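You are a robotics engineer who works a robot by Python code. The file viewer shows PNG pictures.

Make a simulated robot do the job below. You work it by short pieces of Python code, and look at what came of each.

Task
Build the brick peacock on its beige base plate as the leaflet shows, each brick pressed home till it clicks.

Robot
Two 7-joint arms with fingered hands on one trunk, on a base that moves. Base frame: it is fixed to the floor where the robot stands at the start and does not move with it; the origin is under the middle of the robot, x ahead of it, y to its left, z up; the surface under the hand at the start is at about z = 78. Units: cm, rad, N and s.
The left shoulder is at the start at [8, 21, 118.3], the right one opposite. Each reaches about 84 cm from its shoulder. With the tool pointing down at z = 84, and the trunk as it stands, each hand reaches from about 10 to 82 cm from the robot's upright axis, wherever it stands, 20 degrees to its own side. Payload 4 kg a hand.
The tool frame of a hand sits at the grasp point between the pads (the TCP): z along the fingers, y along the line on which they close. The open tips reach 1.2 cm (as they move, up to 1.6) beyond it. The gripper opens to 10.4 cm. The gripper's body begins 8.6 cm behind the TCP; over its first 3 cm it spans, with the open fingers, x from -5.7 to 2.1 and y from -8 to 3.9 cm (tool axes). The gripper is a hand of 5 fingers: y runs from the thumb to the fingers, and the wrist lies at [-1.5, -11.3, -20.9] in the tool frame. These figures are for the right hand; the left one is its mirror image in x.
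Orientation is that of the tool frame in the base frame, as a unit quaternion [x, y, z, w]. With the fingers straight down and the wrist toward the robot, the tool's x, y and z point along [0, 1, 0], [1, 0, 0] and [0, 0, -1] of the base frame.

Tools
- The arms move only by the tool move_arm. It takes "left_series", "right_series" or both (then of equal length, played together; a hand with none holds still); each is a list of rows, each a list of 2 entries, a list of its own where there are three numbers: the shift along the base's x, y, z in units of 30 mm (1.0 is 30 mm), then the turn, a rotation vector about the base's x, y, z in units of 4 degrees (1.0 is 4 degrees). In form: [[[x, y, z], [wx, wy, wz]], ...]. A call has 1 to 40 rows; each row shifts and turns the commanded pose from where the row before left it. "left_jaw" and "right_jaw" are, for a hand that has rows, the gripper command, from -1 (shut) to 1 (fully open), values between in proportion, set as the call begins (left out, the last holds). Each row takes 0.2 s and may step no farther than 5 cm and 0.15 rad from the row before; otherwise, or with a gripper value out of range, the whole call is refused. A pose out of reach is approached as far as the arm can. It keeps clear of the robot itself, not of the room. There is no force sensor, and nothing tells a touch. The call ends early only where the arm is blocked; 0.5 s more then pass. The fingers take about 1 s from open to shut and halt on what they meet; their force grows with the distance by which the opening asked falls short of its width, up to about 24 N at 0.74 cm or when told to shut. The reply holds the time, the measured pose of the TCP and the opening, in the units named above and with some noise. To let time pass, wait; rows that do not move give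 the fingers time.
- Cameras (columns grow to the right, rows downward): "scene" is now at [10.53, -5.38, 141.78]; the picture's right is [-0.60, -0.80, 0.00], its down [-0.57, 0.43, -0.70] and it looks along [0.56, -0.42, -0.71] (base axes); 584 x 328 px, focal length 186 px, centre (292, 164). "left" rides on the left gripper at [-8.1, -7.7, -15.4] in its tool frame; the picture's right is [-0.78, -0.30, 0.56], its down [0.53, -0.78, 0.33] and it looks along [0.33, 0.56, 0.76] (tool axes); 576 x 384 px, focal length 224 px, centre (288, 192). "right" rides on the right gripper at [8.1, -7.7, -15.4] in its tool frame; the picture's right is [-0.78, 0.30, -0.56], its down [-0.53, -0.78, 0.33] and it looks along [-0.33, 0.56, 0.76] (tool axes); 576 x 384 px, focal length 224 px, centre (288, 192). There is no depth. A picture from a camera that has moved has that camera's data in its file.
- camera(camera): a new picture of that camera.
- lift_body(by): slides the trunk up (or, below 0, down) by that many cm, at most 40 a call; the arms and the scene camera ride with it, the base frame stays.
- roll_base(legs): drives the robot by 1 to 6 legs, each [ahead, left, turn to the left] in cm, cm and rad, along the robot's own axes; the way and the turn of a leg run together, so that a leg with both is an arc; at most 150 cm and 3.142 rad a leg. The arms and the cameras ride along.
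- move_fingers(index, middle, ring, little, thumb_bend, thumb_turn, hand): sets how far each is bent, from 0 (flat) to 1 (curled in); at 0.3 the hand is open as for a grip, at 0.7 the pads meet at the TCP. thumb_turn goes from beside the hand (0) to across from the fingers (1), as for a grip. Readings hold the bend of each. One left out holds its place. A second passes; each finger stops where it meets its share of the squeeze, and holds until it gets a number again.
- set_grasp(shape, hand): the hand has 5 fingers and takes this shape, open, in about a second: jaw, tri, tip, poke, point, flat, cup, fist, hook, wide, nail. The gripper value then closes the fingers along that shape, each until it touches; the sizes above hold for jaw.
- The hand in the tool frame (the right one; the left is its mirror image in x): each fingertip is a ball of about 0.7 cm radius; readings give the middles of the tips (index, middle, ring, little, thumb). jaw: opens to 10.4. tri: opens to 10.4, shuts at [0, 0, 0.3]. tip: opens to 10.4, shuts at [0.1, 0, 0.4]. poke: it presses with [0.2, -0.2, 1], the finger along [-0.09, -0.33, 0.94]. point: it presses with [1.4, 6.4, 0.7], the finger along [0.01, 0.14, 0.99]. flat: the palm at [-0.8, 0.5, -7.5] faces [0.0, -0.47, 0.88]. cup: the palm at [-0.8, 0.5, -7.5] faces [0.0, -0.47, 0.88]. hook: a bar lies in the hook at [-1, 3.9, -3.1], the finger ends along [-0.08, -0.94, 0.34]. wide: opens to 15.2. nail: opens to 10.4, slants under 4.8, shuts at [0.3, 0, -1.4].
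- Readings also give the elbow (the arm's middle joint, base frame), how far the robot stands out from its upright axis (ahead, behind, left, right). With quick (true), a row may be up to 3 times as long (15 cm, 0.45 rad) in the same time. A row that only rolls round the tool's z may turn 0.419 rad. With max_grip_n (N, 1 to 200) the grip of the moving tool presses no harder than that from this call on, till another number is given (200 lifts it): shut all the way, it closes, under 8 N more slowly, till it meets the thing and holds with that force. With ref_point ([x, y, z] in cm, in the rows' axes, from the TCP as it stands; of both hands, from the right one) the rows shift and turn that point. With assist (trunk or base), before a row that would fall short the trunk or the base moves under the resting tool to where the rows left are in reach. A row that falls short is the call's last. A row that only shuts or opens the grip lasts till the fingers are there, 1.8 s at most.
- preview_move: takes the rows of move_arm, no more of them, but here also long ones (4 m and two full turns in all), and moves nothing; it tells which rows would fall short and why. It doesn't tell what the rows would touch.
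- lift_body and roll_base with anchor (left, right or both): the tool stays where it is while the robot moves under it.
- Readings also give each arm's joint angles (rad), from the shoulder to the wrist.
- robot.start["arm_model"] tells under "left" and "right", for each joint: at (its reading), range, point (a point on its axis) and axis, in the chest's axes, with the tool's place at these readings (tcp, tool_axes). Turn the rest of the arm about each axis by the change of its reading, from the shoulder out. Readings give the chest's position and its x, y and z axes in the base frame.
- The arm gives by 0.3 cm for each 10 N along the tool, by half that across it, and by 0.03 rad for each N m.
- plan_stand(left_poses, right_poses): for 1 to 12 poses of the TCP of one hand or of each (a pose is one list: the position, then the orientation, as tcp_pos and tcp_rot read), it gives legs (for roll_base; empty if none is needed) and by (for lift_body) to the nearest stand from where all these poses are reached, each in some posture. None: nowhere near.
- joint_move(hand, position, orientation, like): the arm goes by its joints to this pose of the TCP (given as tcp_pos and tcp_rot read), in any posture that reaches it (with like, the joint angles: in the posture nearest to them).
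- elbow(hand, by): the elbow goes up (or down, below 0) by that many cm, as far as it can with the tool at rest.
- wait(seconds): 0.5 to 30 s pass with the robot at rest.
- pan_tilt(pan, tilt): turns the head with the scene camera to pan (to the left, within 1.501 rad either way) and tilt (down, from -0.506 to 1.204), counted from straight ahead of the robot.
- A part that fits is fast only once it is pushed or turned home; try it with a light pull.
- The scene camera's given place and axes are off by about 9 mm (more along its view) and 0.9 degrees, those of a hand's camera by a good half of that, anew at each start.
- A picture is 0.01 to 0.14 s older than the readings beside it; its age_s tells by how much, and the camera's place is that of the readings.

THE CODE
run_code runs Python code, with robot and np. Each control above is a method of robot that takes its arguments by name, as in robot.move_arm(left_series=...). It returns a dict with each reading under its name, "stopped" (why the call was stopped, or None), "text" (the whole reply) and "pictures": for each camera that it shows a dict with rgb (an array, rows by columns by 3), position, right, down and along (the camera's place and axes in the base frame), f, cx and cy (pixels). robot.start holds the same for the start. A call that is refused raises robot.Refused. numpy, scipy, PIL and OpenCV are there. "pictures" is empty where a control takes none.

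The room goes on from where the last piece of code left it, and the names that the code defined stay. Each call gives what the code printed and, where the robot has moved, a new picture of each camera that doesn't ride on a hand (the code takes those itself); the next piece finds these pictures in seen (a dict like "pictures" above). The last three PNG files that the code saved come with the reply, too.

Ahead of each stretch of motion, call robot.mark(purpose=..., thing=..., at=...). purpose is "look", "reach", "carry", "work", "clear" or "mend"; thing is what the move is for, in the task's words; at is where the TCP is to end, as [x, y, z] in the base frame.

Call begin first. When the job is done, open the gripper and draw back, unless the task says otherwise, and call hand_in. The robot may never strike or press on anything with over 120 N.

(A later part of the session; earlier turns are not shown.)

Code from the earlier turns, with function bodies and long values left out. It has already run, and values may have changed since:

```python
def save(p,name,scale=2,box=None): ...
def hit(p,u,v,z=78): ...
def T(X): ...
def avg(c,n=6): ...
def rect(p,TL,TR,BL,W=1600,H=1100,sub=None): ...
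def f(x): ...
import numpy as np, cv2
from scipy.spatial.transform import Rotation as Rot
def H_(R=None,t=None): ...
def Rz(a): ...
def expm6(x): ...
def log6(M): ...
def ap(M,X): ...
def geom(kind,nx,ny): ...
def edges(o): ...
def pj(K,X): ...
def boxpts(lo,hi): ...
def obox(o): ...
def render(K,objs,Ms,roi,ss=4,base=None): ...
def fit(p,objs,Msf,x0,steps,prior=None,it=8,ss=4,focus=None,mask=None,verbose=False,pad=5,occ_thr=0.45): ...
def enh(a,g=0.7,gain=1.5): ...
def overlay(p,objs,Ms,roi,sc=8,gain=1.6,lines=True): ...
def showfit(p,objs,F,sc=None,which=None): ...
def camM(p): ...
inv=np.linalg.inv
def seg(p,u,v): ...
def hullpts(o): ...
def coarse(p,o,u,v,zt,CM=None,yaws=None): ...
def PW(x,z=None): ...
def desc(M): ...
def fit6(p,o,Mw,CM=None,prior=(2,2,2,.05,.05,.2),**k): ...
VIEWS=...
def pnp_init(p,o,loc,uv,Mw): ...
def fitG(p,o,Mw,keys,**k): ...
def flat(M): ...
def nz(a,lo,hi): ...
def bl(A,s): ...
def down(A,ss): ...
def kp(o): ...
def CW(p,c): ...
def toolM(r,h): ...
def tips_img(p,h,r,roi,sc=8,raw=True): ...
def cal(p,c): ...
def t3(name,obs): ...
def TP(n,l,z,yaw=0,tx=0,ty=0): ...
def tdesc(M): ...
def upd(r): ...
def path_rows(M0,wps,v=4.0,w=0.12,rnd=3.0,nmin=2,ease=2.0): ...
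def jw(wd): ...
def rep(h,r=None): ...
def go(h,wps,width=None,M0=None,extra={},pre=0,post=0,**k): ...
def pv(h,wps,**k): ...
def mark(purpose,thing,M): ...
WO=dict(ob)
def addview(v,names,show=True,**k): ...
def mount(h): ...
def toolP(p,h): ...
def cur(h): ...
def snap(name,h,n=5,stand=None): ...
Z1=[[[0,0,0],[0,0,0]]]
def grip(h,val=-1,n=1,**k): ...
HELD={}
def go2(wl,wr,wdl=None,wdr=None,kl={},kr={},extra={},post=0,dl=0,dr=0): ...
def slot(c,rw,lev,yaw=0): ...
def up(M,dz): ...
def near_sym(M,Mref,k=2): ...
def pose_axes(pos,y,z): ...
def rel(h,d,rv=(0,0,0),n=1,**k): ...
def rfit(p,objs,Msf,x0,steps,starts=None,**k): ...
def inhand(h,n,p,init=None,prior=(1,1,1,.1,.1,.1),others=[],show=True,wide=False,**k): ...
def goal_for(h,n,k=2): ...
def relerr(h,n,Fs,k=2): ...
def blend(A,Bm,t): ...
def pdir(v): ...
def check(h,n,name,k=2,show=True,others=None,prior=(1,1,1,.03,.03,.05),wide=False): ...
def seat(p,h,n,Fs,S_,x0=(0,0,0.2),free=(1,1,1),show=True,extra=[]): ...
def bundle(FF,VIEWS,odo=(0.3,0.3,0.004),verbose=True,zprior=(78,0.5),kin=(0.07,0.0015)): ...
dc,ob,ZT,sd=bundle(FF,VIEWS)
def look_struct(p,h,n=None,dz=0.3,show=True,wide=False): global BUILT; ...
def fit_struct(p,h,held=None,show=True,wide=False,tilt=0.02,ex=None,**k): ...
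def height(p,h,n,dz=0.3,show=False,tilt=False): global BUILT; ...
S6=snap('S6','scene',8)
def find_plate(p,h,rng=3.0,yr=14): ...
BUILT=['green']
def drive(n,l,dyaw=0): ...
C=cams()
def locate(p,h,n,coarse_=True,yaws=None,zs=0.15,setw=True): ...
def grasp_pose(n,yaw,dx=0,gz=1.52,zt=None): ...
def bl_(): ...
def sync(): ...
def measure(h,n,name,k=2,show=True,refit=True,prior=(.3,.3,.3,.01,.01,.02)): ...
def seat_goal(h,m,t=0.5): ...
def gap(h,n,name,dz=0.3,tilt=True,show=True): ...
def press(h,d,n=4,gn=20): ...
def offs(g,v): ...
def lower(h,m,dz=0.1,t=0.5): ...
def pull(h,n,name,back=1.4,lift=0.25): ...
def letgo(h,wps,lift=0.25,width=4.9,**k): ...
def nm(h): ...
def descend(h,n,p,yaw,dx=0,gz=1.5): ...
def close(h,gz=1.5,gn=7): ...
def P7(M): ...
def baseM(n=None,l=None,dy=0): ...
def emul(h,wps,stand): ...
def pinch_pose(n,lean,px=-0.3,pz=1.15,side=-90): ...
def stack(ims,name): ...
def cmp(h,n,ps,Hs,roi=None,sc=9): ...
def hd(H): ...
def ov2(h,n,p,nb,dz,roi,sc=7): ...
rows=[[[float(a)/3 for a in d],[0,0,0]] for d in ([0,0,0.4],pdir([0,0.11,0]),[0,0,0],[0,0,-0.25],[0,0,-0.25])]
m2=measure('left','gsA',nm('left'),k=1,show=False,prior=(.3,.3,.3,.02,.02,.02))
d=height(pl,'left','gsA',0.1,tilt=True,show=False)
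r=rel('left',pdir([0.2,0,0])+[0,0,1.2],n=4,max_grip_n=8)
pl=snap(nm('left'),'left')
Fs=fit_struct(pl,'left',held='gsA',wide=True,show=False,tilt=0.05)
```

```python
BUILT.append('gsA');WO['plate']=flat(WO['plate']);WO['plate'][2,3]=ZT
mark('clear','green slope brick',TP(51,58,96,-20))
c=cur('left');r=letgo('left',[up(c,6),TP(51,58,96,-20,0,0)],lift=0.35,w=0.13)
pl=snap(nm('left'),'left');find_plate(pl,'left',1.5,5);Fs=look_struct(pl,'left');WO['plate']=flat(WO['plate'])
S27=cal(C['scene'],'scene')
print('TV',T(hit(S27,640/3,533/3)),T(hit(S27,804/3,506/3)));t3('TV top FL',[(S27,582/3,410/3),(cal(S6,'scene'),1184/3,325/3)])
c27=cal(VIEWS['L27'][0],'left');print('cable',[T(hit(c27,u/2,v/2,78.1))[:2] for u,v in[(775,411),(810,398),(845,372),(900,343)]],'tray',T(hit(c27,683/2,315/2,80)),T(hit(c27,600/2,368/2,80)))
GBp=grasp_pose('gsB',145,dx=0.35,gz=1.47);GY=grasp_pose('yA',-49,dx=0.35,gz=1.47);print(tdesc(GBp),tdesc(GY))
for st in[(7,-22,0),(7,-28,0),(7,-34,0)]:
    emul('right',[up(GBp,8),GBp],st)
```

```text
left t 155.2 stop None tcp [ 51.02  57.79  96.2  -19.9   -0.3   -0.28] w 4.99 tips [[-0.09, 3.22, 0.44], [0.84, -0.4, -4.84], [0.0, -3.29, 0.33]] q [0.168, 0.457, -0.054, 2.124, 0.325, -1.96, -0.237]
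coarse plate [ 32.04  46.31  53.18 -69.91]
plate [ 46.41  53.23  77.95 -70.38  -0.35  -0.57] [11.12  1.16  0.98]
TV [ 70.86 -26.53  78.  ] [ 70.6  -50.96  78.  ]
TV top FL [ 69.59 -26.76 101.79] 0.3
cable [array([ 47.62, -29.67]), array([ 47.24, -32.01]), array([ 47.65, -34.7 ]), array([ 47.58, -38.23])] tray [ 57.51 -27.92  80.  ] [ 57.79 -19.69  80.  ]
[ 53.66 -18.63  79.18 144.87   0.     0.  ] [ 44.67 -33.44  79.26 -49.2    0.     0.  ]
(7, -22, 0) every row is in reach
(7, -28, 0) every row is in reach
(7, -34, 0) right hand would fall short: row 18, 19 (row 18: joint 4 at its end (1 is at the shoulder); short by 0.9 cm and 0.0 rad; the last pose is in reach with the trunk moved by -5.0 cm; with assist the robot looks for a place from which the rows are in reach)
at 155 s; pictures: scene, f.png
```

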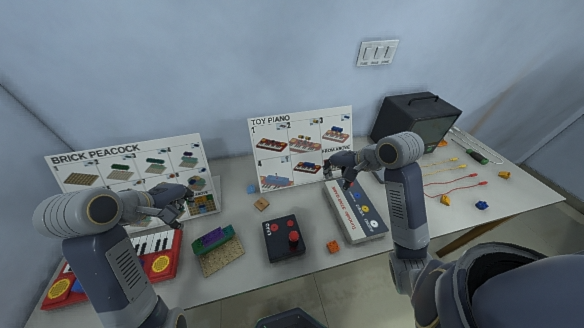

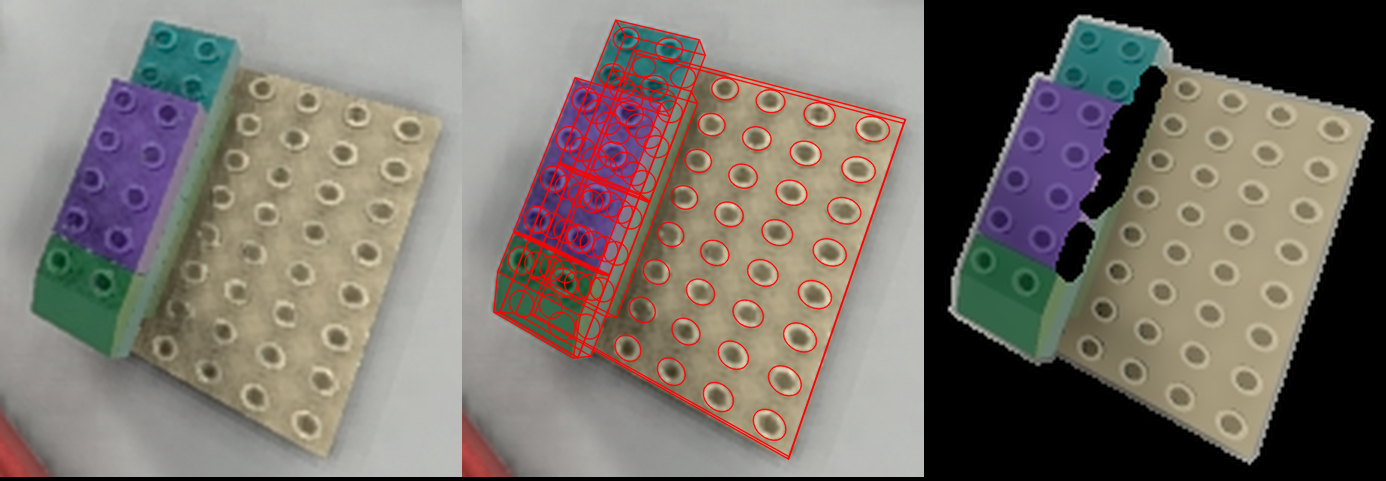

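```python
mark('reach','green and yellow slope bricks',GY)
r=drive(7,-24)
r=upd(robot.set_grasp(shape='tri',hand='left'))
pl=snap(nm('left'),'left');pr=snap(nm('right'),'right');ps=snap(nm('scene'),'scene',3)
save(dict(rgb=enh(pl['rgb'])),'l.png',2.5)
stack([locate(pl,'left',n)['im'] for n in('yA','gsB')],'f.png');print(tdesc(cur('left')),tdesc(cur('right')))
```

```text
base [  6.94 -24.23] -0.7651311051825141 None t 158.9 w 4.99 4.97
numpy/_core/fromnumeric.py:3860: RuntimeWarning: Mean of empty slice.
  return _methods._mean(a, axis=axis, dtype=dtype,
numpy/_core/_methods.py:136: RuntimeWarning: invalid value encountered in divide
  ret = um.true_divide(
Traceback (most recent call last):
  File "code96", line 7, in <module>
    stack([locate(pl,'left',n)['im'] for n in('yA','gsB')],'f.png');print(tdesc(cur('left')),tdesc(cur('right')))
           ~~~~~~^^^^^^^^^^^^^
  File "code55", line 6, in locate
    x=coarse(p,OB[n],u,v,ZT,CM=CM,yaws=yaws if yaws is not None else [desc(W)[3]]);W=PW(x,ZT)
  File "code11", line 15, in coarse
    m=seg(p,u,v);jj,ii=np.nonzero(m);u0,v0=ii.min()-15,jj.min()-15;Wd=ii.max()-u0+15;Hd=jj.max()-v0+15
  File "code11", line 11, in seg
    lb,_=ndi.label(ndi.binary_fill_holes(m));return lb==lb[v,u]
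                                                        ~~^^^^^
IndexError: index 589 is out of bounds for axis 1 with size 576
at 162 s; pictures: scene, l.png
```

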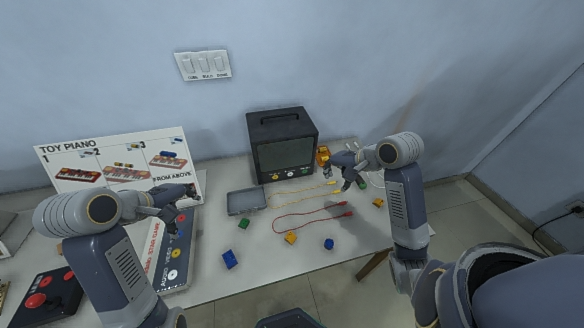

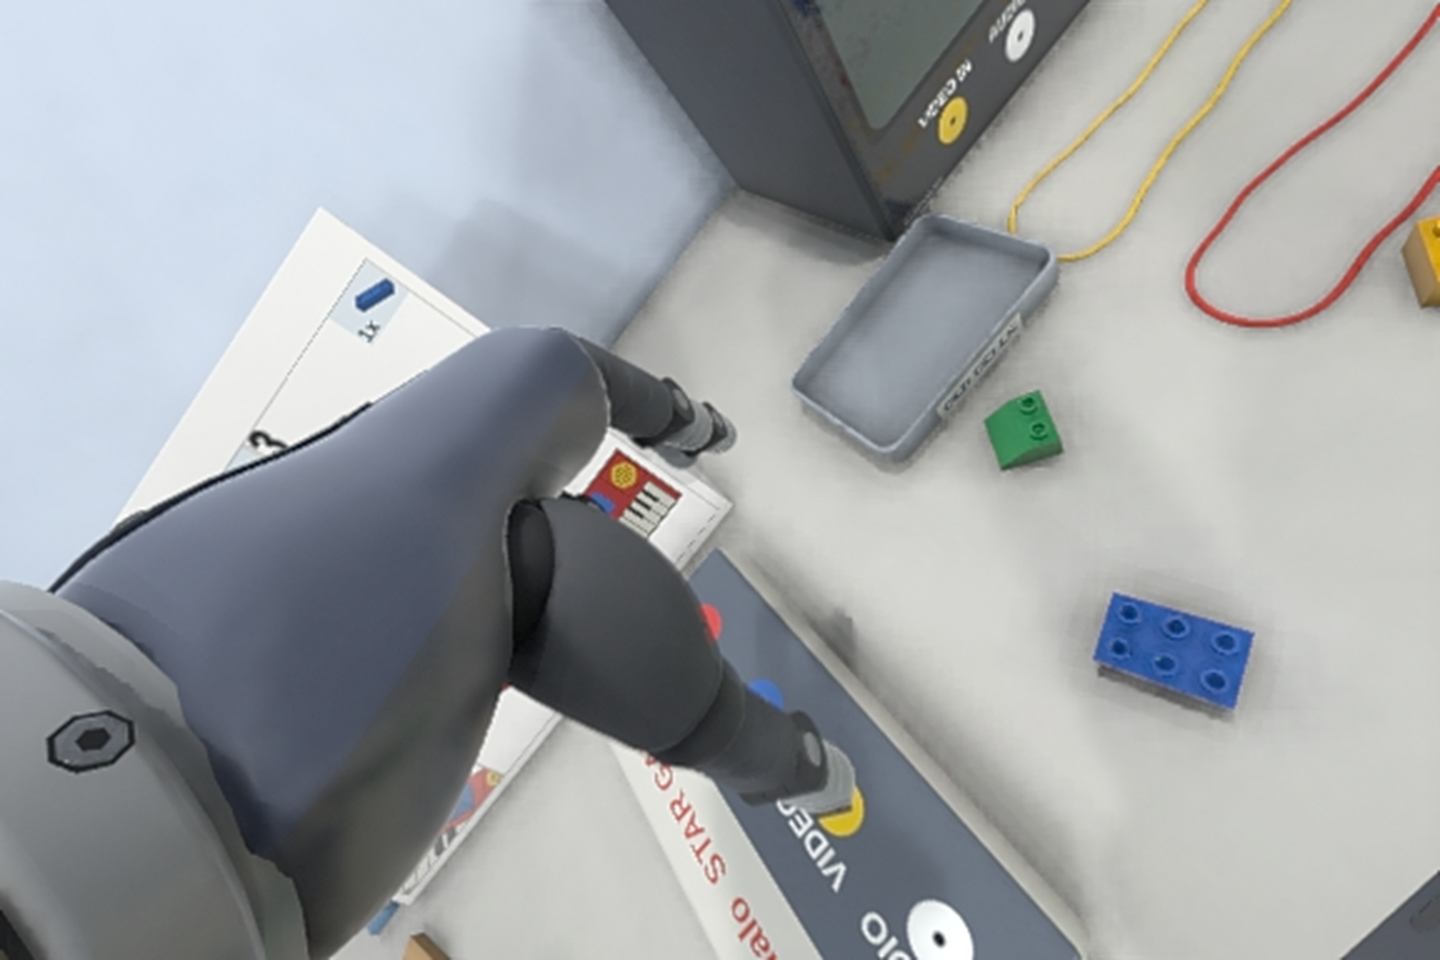

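```python
stack([locate(pl,'left',n)['im'] for n in('gsB','blue')],'f.png');print(tdesc(cur('left')),tdesc(cur('right')))
cl=cal(pl,'left')
for z in(80,80.5): print([T(hit(cl,u/2.5,v/2.5,z))[:2] for u,v in[(895,452),(975,352),(1055,262)]])
print('foot',[T(hit(cl,u/2.5,v/2.5,ZT))[:2] for u,v in[(900,462),(985,370),(1055,285)]])
t3('tray FR top',[(cl,1055/2.5,258/2.5),(c27,680/2,311/2)])
GY=grasp_pose('yA',-49,dx=0.35,gz=1.47);print(tdesc(GY))
pv('left',[TP(46,-25,92,-45),up(GY,4),GY])
```

```text
gsB left [ 53.82 -18.75  77.78  54.53] [5.47 0.47 1.53]
blue left [ 42.66 -13.6   77.69  21.61] [6.35 1.58 1.06]
[ 50.83  -6.14  96.13 -20.35  -0.25  -0.27] [ 51.22 -50.19  95.99  19.75  -0.16   0.09]
[array([ 58.23, -13.87]), array([ 58.47, -21.2 ]), array([ 58.28, -27.69])]
[array([ 57.96, -13.81]), array([ 58.19, -21.02]), array([ 58.01, -27.4 ])]
foot [array([ 58.66, -13.81]), array([ 58.32, -21.26]), array([ 58.44, -27.59])]
tray FR top [ 58.32 -27.9   79.85] 1.0
[ 44.67 -33.44  79.26 -49.2    0.     0.  ]
every row is in reach
left fingertips at the last pose, as now bent (base frame): [[1.0, -60.9, 78.8], [2.5, -61.6, 78.8], [5.3, -55.4, 84.7], [6.4, -55.5, 85.4], [3.7, -49.7, 79.0]]
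at 165 s; pictures: scene, f.png
```

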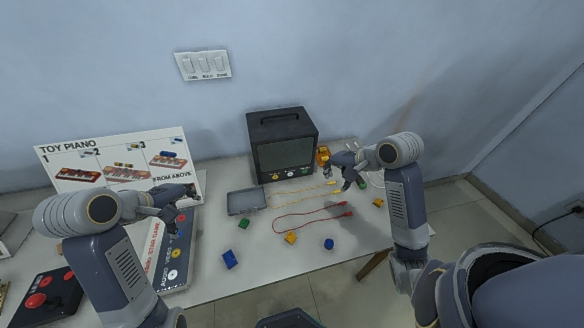

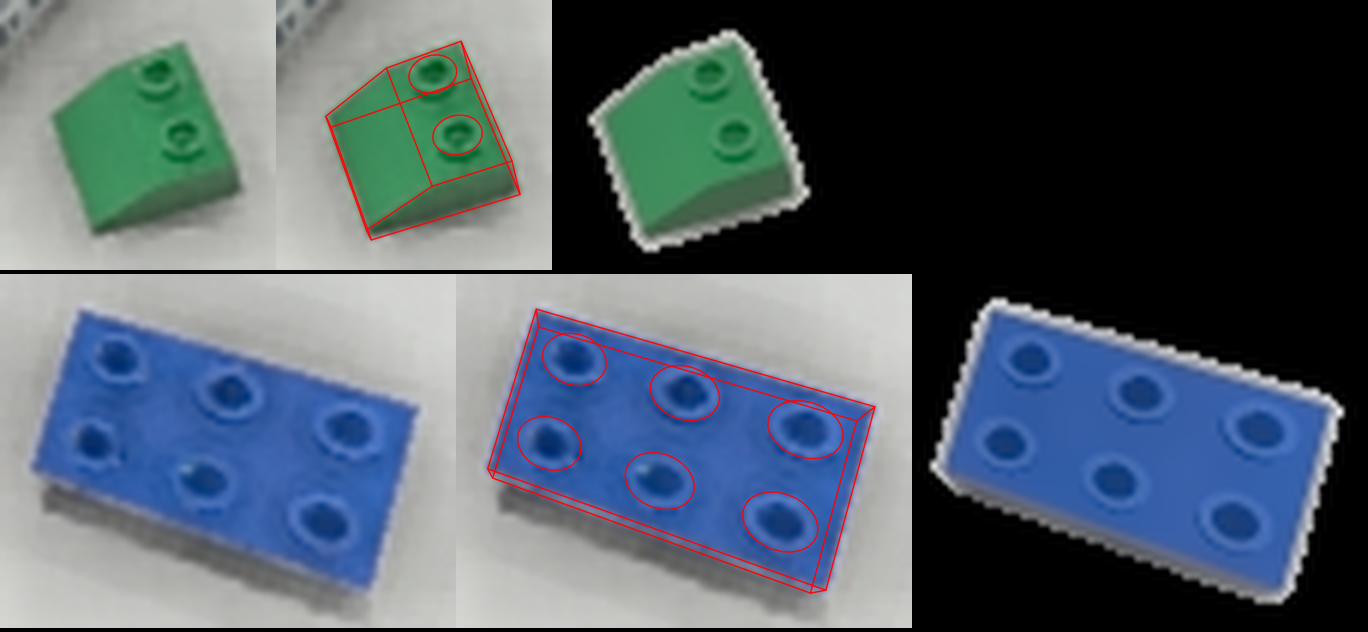

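```python
r=go('left',[TP(46,-25,91,-45),up(GY,4)],width=4.7)
pl=snap(nm('left'),'left');F=locate(pl,'left','yA');stack([F['im'],tips_img(pl,'left',r,(220,130,420,320),4,raw=False)],'f.png')
```

```text
left t 169.2 stop None tcp [ 44.55 -33.5   83.13 -49.36   0.24   0.09] w 4.78 tips [[-0.89, 2.97, 0.38], [0.82, 3.11, 0.38], [-0.01, -3.21, 0.29]] q [-0.335, 0.26, -0.438, 1.803, 0.141, -1.393, -0.033]
yA left [  44.41  -33.89   77.85 -139.09] [6.77 1.98 1.12]
at 169 s; pictures: scene, f.png
```

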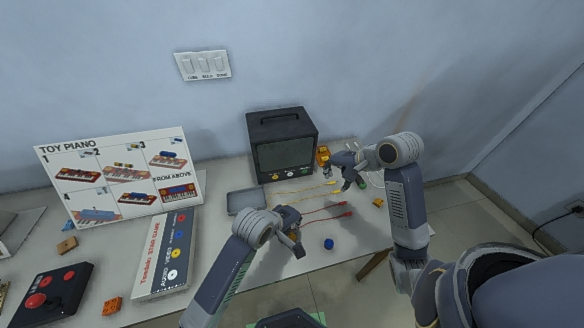

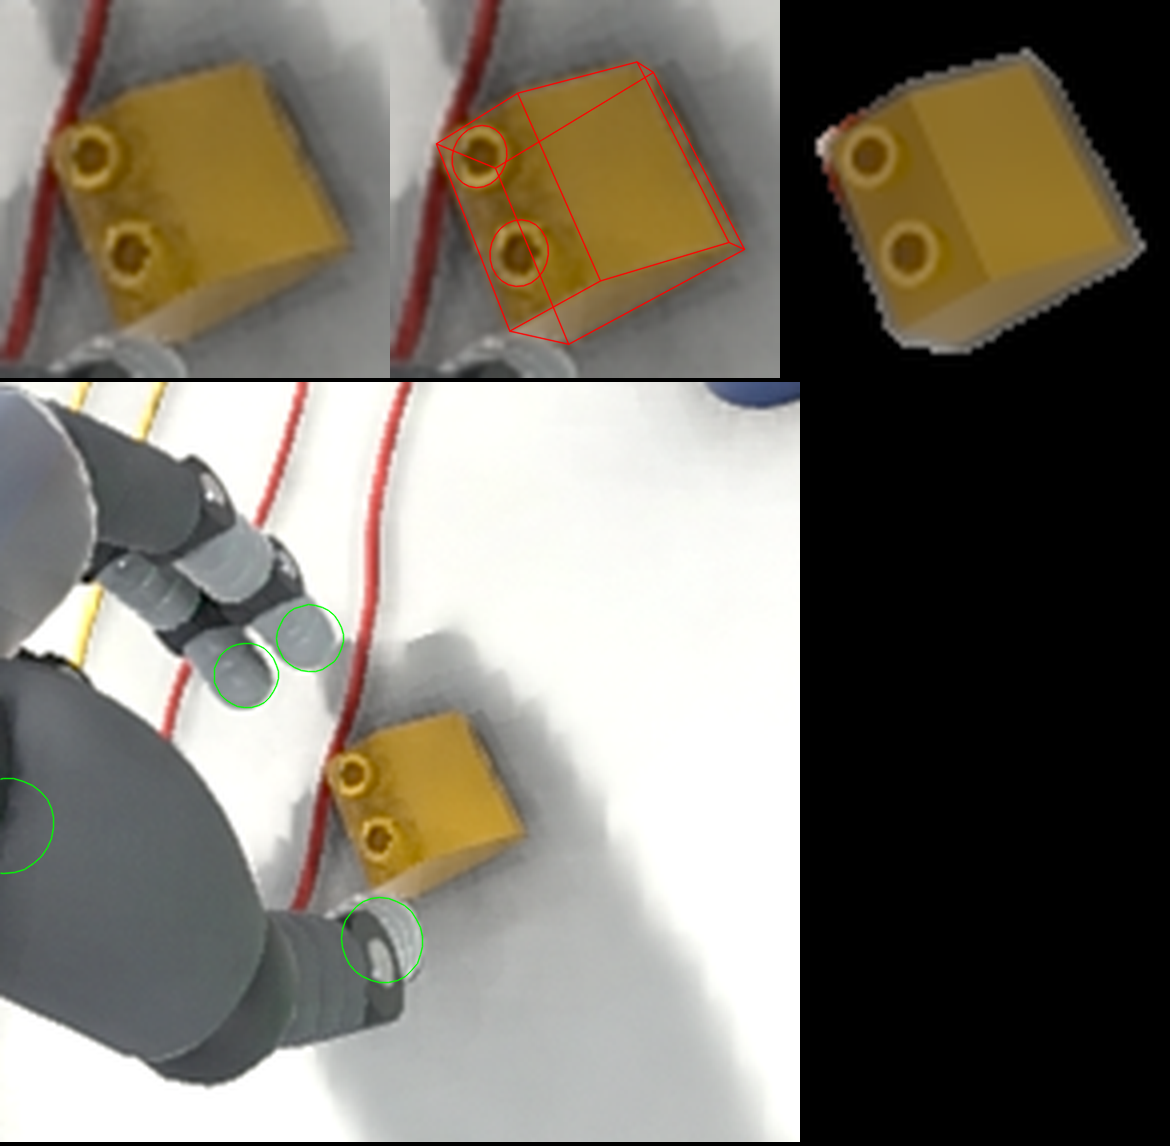

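```python
import inspect
pl=snap(nm('left'),'left');F=locate(pl,'left','yA',False)
ps=robot.camera(camera='scene')['pictures']['scene']
from PIL import Image
Image.fromarray(pl['rgb'].astype(np.uint8)).resize((1152,768),Image.LANCZOS).save('a.png')
stack([F['im']],'b.png')
Image.fromarray(ps['rgb']).resize((1168,656),Image.LANCZOS).save('c.png')
print(tdesc(cur('left')),tdesc(cur('right')))
print({k:np.round(desc(WO[k]),2) for k in WO})
```

```text
yA left [  44.4   -33.89   77.87 -139.11] [6.72 1.94 1.12]
[ 44.64 -33.45  83.15 -49.33   0.12   0.16] [ 51.21 -50.24  95.98  19.75  -0.17   0.11]
{'blue': array([ 42.66, -13.6 ,  77.69,  21.61,   0.  ,   0.  ]), 'green': array([ 49.25,  54.3 ,  78.56, 105.89,   0.02,  -0.27]), 'gsA': array([82.36, 45.5 , 77.75, 28.96,  0.  ,  0.  ]), 'lblue': array([68.61, 41.29, 77.88, 91.67,  0.  ,  0.  ]), 'orange': array([38.42, 17.34, 77.88, 96.85,  0.  ,  0.  ]), 'plate': array([ 46.41,  53.23,  77.95, -70.38,   0.  ,   0.  ]), 'purple': array([ 49.23,  54.3 ,  82.4 , 105.89,   0.02,  -0.27]), 'tealA': array([ 48.36,  57.38,  80.48, 105.89,   0.02,  -0.27]), 'plate#2': array([ 44.84,  53.72,  77.96, -79.44,   0.  ,   0.  ]), 'gsB': array([ 53.82, -18.75,  77.78,  54.53,   0.  ,   0.  ]), 'tealB': array([ 50.11,  51.22,  80.48, -74.11,  -0.02,   0.27]), 'yA': array([  44.4 ,  -33.89,   77.87, -139.11,    0.  ,    0.  ]), 'yB': array([ 49.26, -70.83,  77.57,  27.86,   0.  ,   0.  ]), 'round': array([ 39.02, -45.23,  77.54,  65.22,   0.  ,   0.  ])}
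at 169 s; pictures: a.png, b.png, c.png
```

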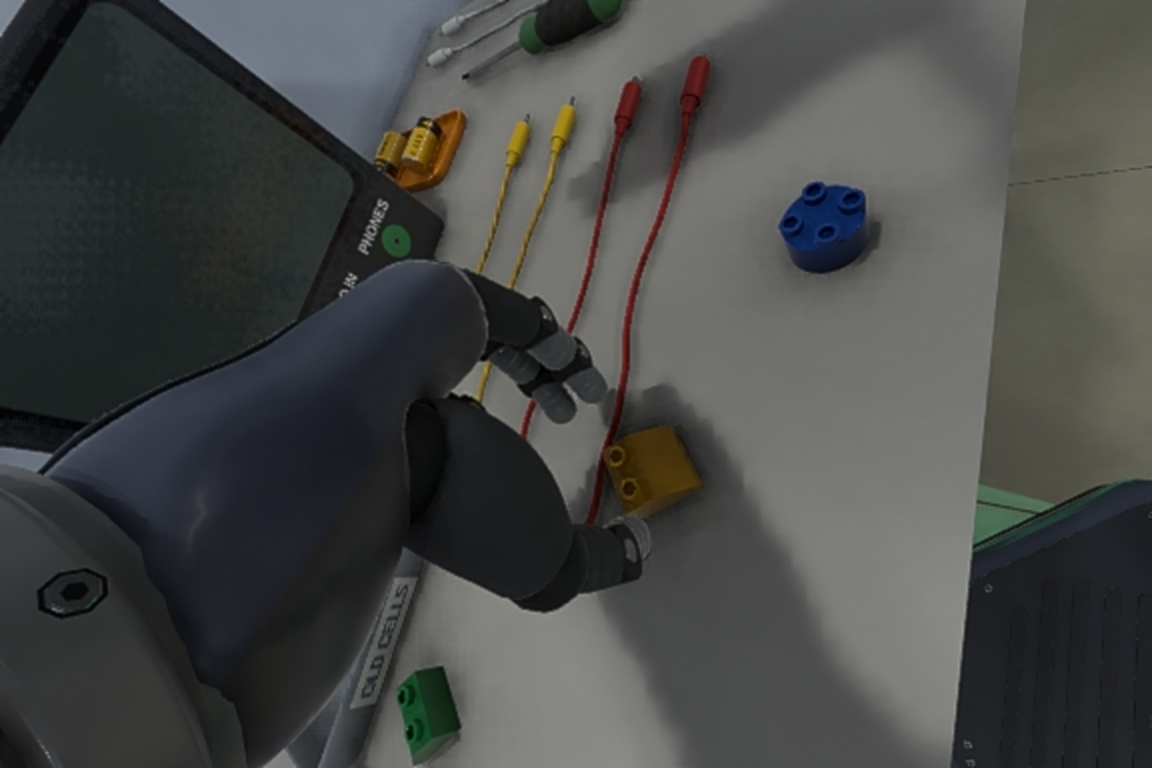

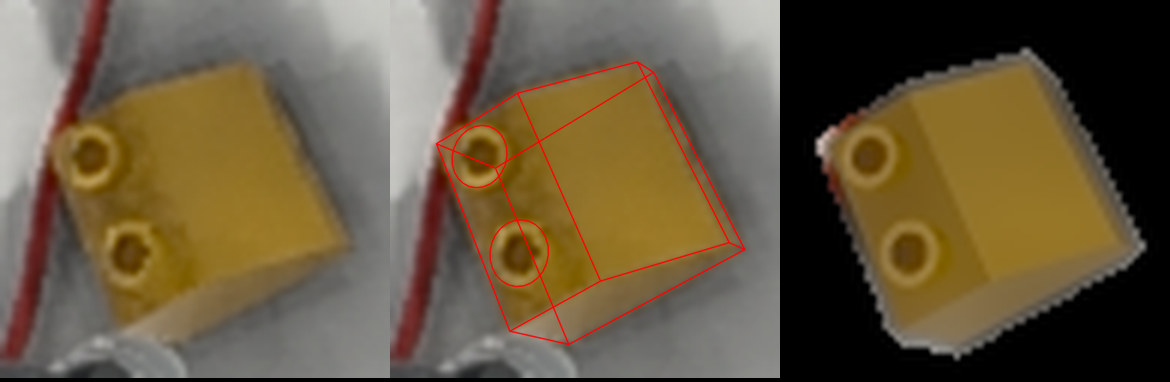

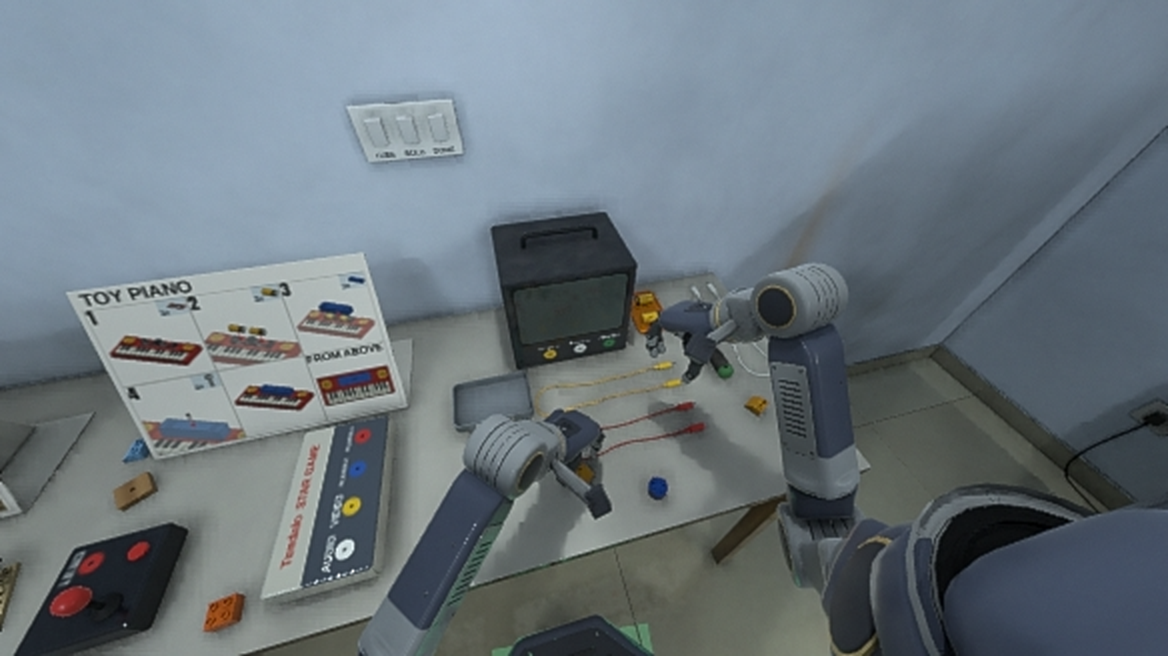

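```python
g=grasp_pose('yA',-49,dx=0.35,gz=1.47);mark('reach','yellow slope brick',g)
p,F=descend('left','yA',pl,-49,dx=0.35,gz=1.47)
Image.fromarray(p['rgb'].astype(np.uint8)).resize((1152,768),Image.LANCZOS).save('a.png')
stack([F['im']],'b.png')
```

```text
left t 170.3 stop None tcp [ 44.79 -33.72  79.42 -48.66  -0.14  -0.33] w 4.78 tips [[-0.89, 2.97, 0.38], [0.82, 3.11, 0.38], [-0.02, -3.04, 0.33]] q [-0.328, 0.199, -0.438, 1.728, 0.126, -1.258, -0.049]
yA left [  44.42  -33.71   77.77 -139.01] [7.04 1.91 0.97]
brick in tool [-0.31 -0.1   1.65]
at 170 s; pictures: scene, a.png, b.png
```

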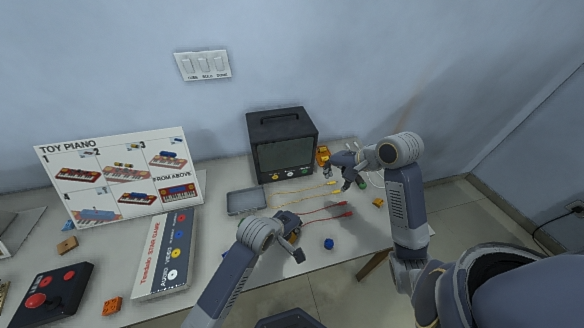

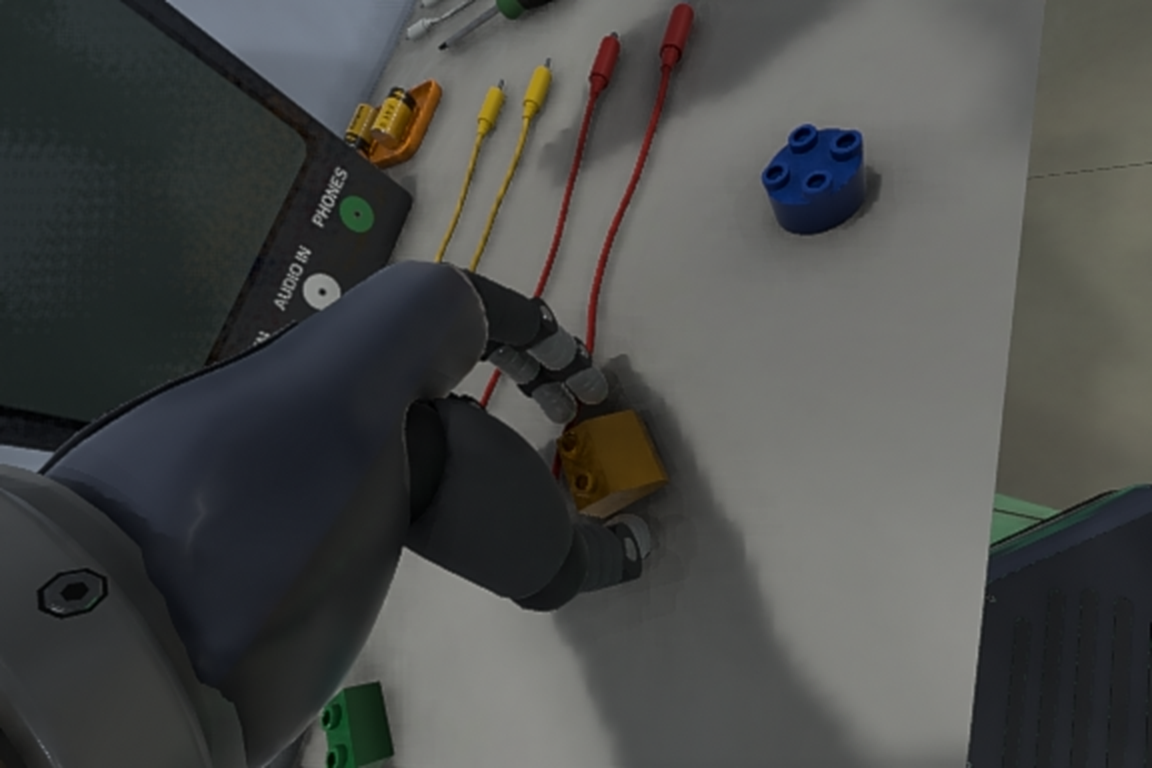

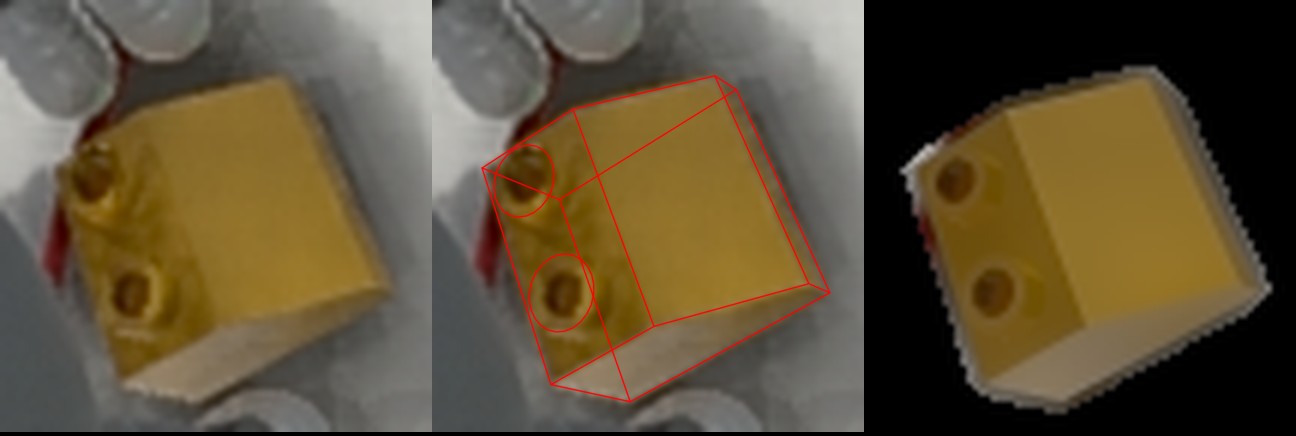

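```python
close('left',gz=1.52)
mark('carry','yellow slope brick',up(cur('left'),3.5))
rel('left',[0,0,3.5],n=3)
p=snap(nm('left'),'left');F=inhand('left','yA',p,wide=True)
Image.fromarray(p['rgb'].astype(np.uint8)).resize((1152,768),Image.LANCZOS).save('a.png')
```

```text
left t 171.9 stop None tcp [ 44.79 -33.68  79.52 -48.77  -0.6   -0.3 ] w 2.92 tips [[-0.9, 2.21, 0.41], [0.76, 1.94, 0.5], [0.04, -2.47, 0.29]] q [-0.33, 0.197, -0.44, 1.73, 0.124, -1.251, -0.049]
left t 173.0 stop None tcp [ 44.61 -33.65  82.81 -48.77  -0.14  -0.33] w 2.68 tips [[-0.78, 2.02, 0.4], [0.88, 2.02, 0.46], [0.01, -2.3, 0.22]] q [-0.339, 0.255, -0.436, 1.796, 0.138, -1.375, -0.021]
in hand [-0.26 -0.03  1.73] ypr [-89.72  -0.65  -1.35] world [  44.43  -33.72   81.16 -138.45   -1.     -1.24] [7.22 2.19 1.34]
at 173 s; pictures: scene, h.png, a.png
```

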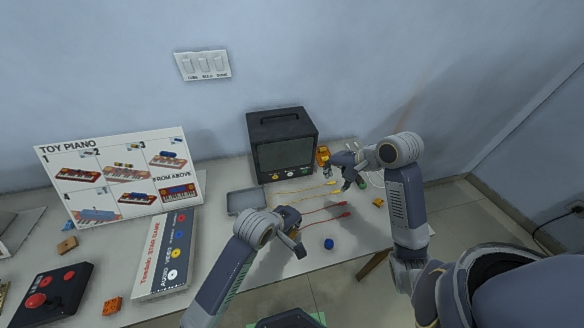

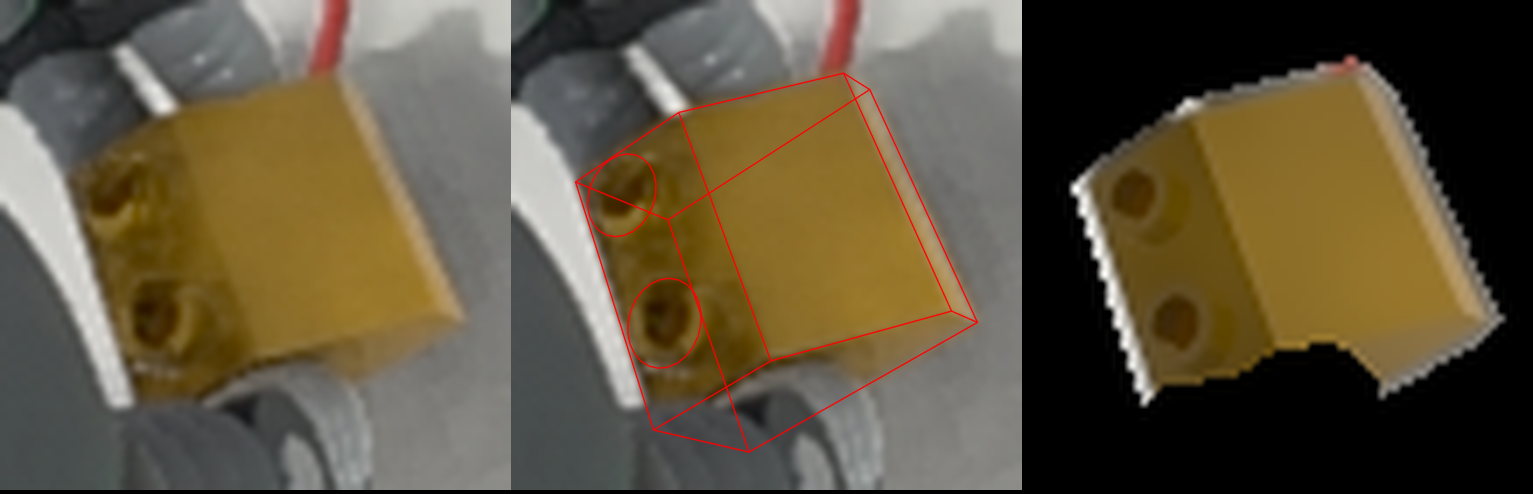

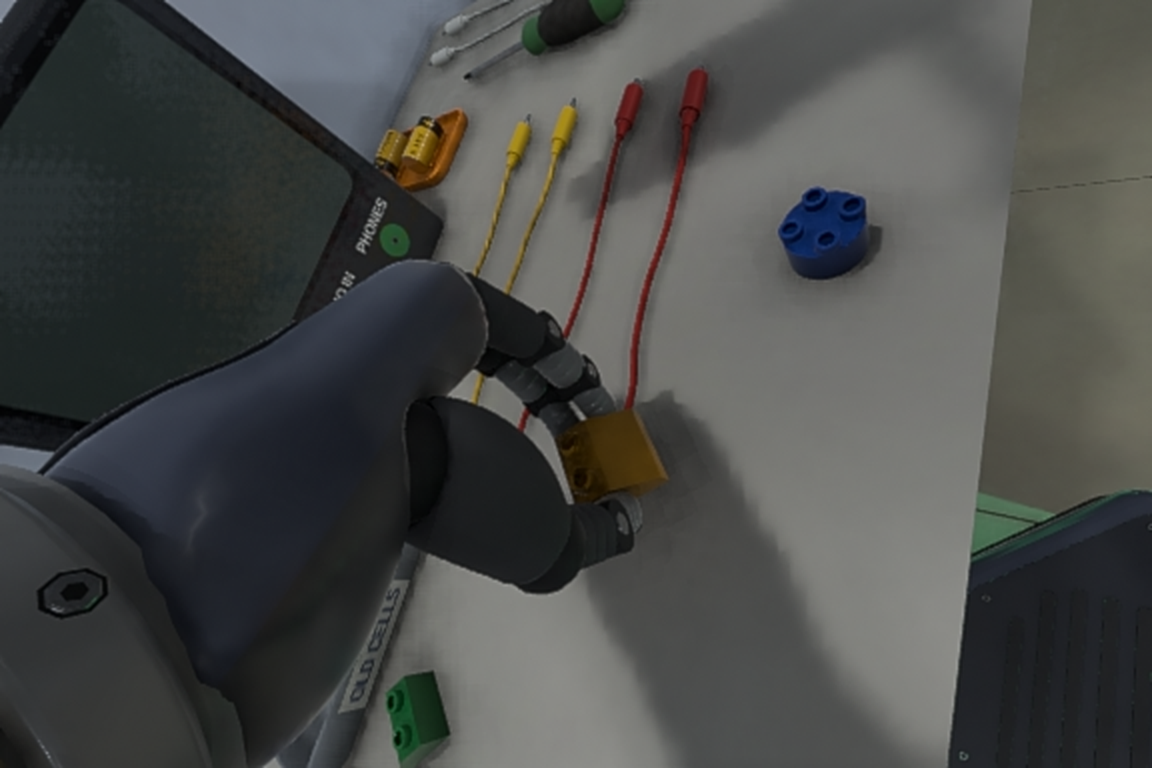

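```python
def lean_pose(n,yaw,dx=0,gz=1.5,ty=0,tx=0,zt=None):
    """grasp pose leaning about the pads' contact line (tool z=0.4)"""
    g=grasp_pose(n,yaw,dx=dx,gz=gz,zt=zt)
    return g@H_(None,[0,0,0.4])@H_(Rot.from_euler('xy',[tx,ty],degrees=True).as_matrix())@H_(None,[0,0,-0.4])
g=lean_pose('gsB',145,dx=0.42,gz=1.47,ty=-8,zt=ZT);print(tdesc(g))
wr=[TP(49,-36,93,85,0,-4),up(g,7),up(g,4)]
wl=[TP(44.6,-32,90,-45),TP(43,-15,96,-10),TP(42,8,97,20)]
pv('right',wr);pv('left',wl)
print(T(ap(g,[[-1.5,-11.3,-20.9]])[0]),T(ap(g,[[8.1,-7.7,-15.4]])[0]))
print(len(path_rows(cur('right'),wr)),len(path_rows(cur('left'),wl)))
```

```text
[ 53.51 -19.11  79.34 144.53   0.    -8.  ]
every row is in reach
right fingertips at the last pose, as now bent (base frame): [[18.4, -50.3, 82.9], [20.1, -50.1, 83.1], [21.2, -54.0, 89.3], [22.2, -54.0, 90.1], [19.7, -56.7, 83.1]]
every row is in reach
left fingertips at the last pose, as now bent (base frame): [[34.2, -29.0, 96.5], [35.1, -27.6, 96.5], [33.5, -24.9, 103.3], [34.0, -23.8, 103.8], [30.9, -26.2, 96.6]]
[ 61.88 -26.83 100.25] [ 53.88 -31.86  93.47]
21 15
at 173 s; pictures: scene
```

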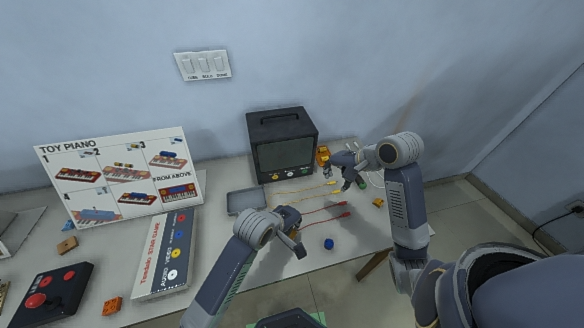

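```python
mark('reach','green slope brick',g)
r=go2(wl,wr,wdr=4.4,dr=3)
pr=snap(nm('right'),'right');F=locate(pr,'right','gsB',True)
Image.fromarray(pr['rgb'].astype(np.uint8)).resize((1152,768),Image.LANCZOS).save('a.png')
stack([F['im']],'b.png')
ps=robot.camera(camera='scene')['pictures']['scene']
Image.fromarray(ps['rgb'][60:280,150:450]).resize((1200,880),Image.LANCZOS).save('c.png')
print(T(r['right_elbow']) if 'right_elbow' in r else [k for k in r])
```

```text
left t 179.0 stop None tcp [42.15  7.96 97.   19.48 -0.07  0.36] w 2.7 tips [[-0.78, 2.02, 0.4], [0.88, 2.02, 0.46], [-0.16, -2.14, 0.32]] q [-0.468, 0.674, 1.112, 2.396, -0.401, -2.012, -0.7]
right t 179.0 stop None tcp [ 53.3  -18.94  83.35 144.53   0.05  -7.8 ] w 4.49 tips [[0.91, 2.88, 0.41], [-0.81, 2.97, 0.47], [0.04, -3.06, 0.3]] q [-0.035, 1.004, -0.901, 0.876, 1.379, -1.676, -1.84]
gsB right [ 53.77 -18.48  77.76  54.42] [5.77 0.48 1.08]
[ 39.06 -45.97 101.32]
at 179 s; pictures: scene, a.png, b.png, c.png
```

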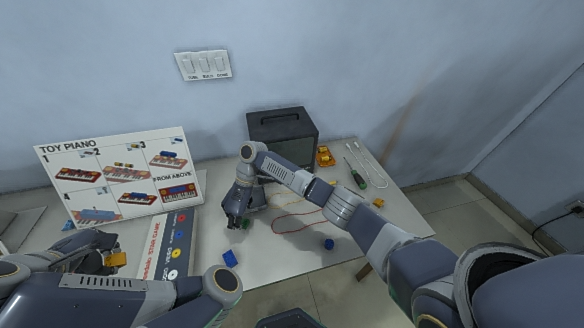

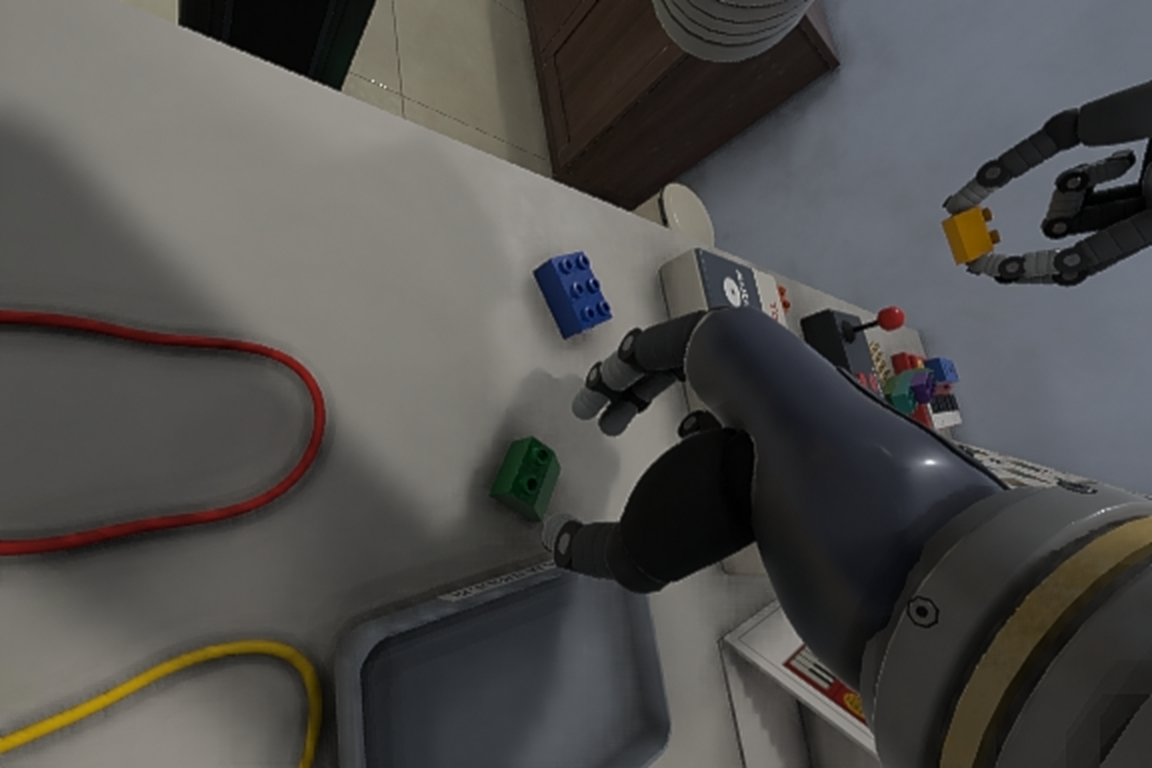

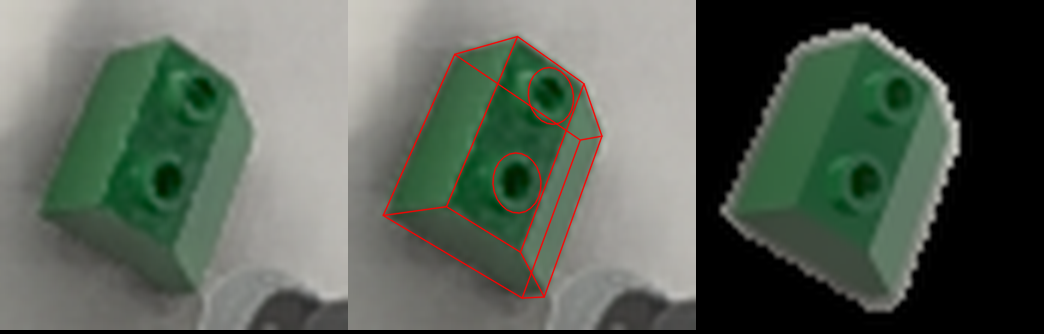

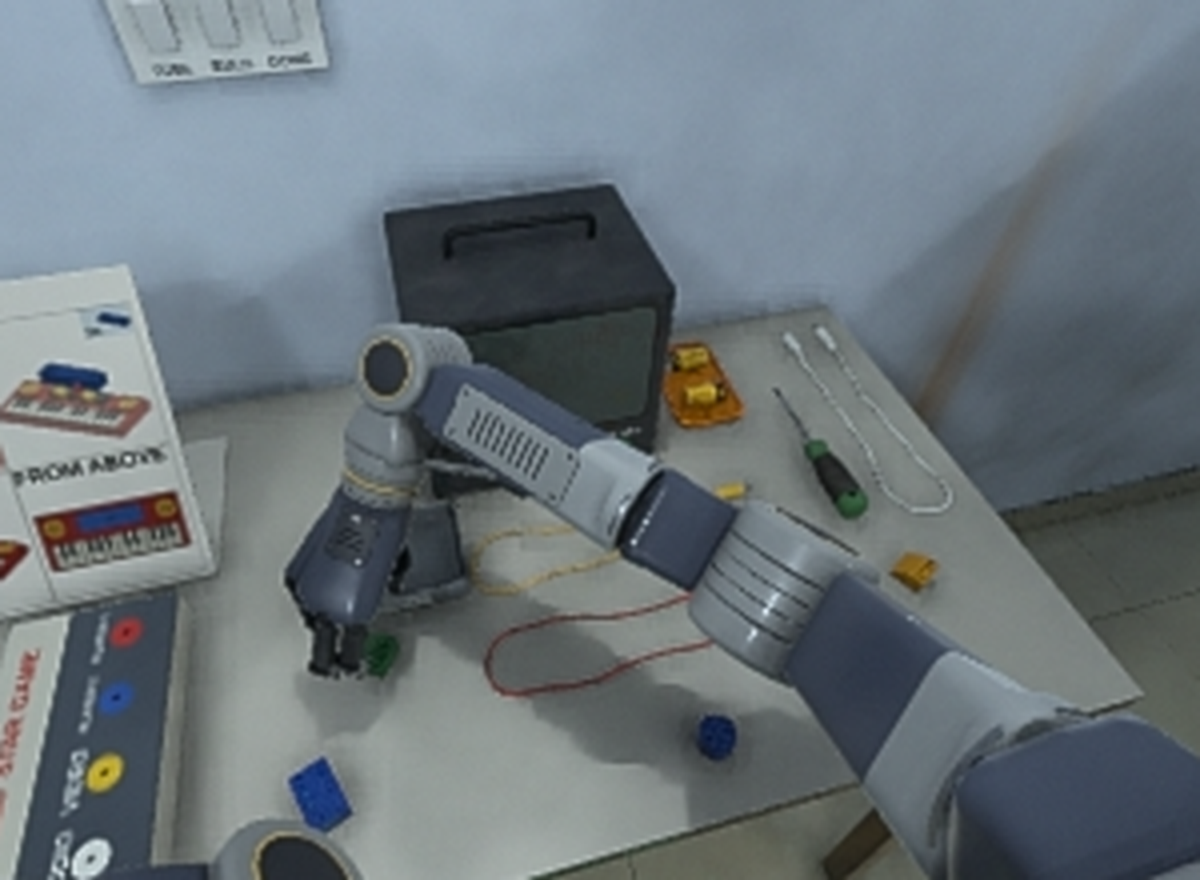

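```python
pc=cal(pr,'right')
for uv in [(440,590),(500,575),(555,560),(345,640)]:
    print(uv,[np.round(T(hit(pc,uv[0]/2,uv[1]/2,z)),1) for z in (ZT+1.5,ZT+2)])
g=lean_pose('gsB',145,dx=0.42,gz=1.47,ty=-8,zt=ZT-0.05)
print('thumb',T(ap(g,[[0.04,-3.06,0.3],[0,-4.0,-2.0]])[0]),T(ap(g,[[0,-4.0,-2.0]])[0]))
pc=cal(pl,'left')
for uv in [(445,220),(400,290)]: print('TV foot',T(hit(pc,uv[0]/2,uv[1]/2,ZT)))
```

```text
(440, 590) [array([ 57.4, -24.3,  79.4]), array([ 57.3, -24.5,  79.9])]
(500, 575) [array([ 57.6, -21.5,  79.4]), array([ 57.5, -21.8,  79.9])]
(555, 560) [array([ 57.7, -18.3,  79.4]), array([ 57.6, -18.7,  79.9])]
(345, 640) [array([ 58.1, -27.9,  79.4]), array([ 58. , -28. ,  79.9])]
thumb [ 55.95 -20.62  78.99] [ 56.55 -21.39  81.27]
TV foot [ 71.16 -51.71  77.88]
TV foot [ 74.2  -44.64  77.88]
at 179 s; pictures: none, as the robot has not moved
```

```python
g=g@H_(None,[0,0.08,0])
r=go('right',[up(g,2.3),g],M0=toolP(pr,'right'),v=1.4,rnd=.6)
p=snap(nm('right'),'right');F=locate(p,'right','gsB',False);HELD['right']=inv(toolP(p,'right'))@F['W'];print('brick in tool',HELD['right'][:3,3])
Image.fromarray(p['rgb'].astype(np.uint8)).resize((1152,768),Image.LANCZOS).save('a.png')
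stack([F['im']],'b.png')
```

```text
right t 180.5 stop None tcp [ 53.29 -18.88  79.41 144.53   0.05  -7.8 ] w 4.49 tips [[0.91, 2.88, 0.41], [-0.81, 2.97, 0.47], [0.04, -3.06, 0.3]] q [-0.059, 0.958, -0.906, 0.796, 1.351, -1.609, -1.92]
gsB right [ 53.71 -18.42  77.95  55.06] [6.74 0.63 1.66]
brick in tool [-0.29 -0.04  1.56]
at 180 s; pictures: scene, a.png, b.png
```

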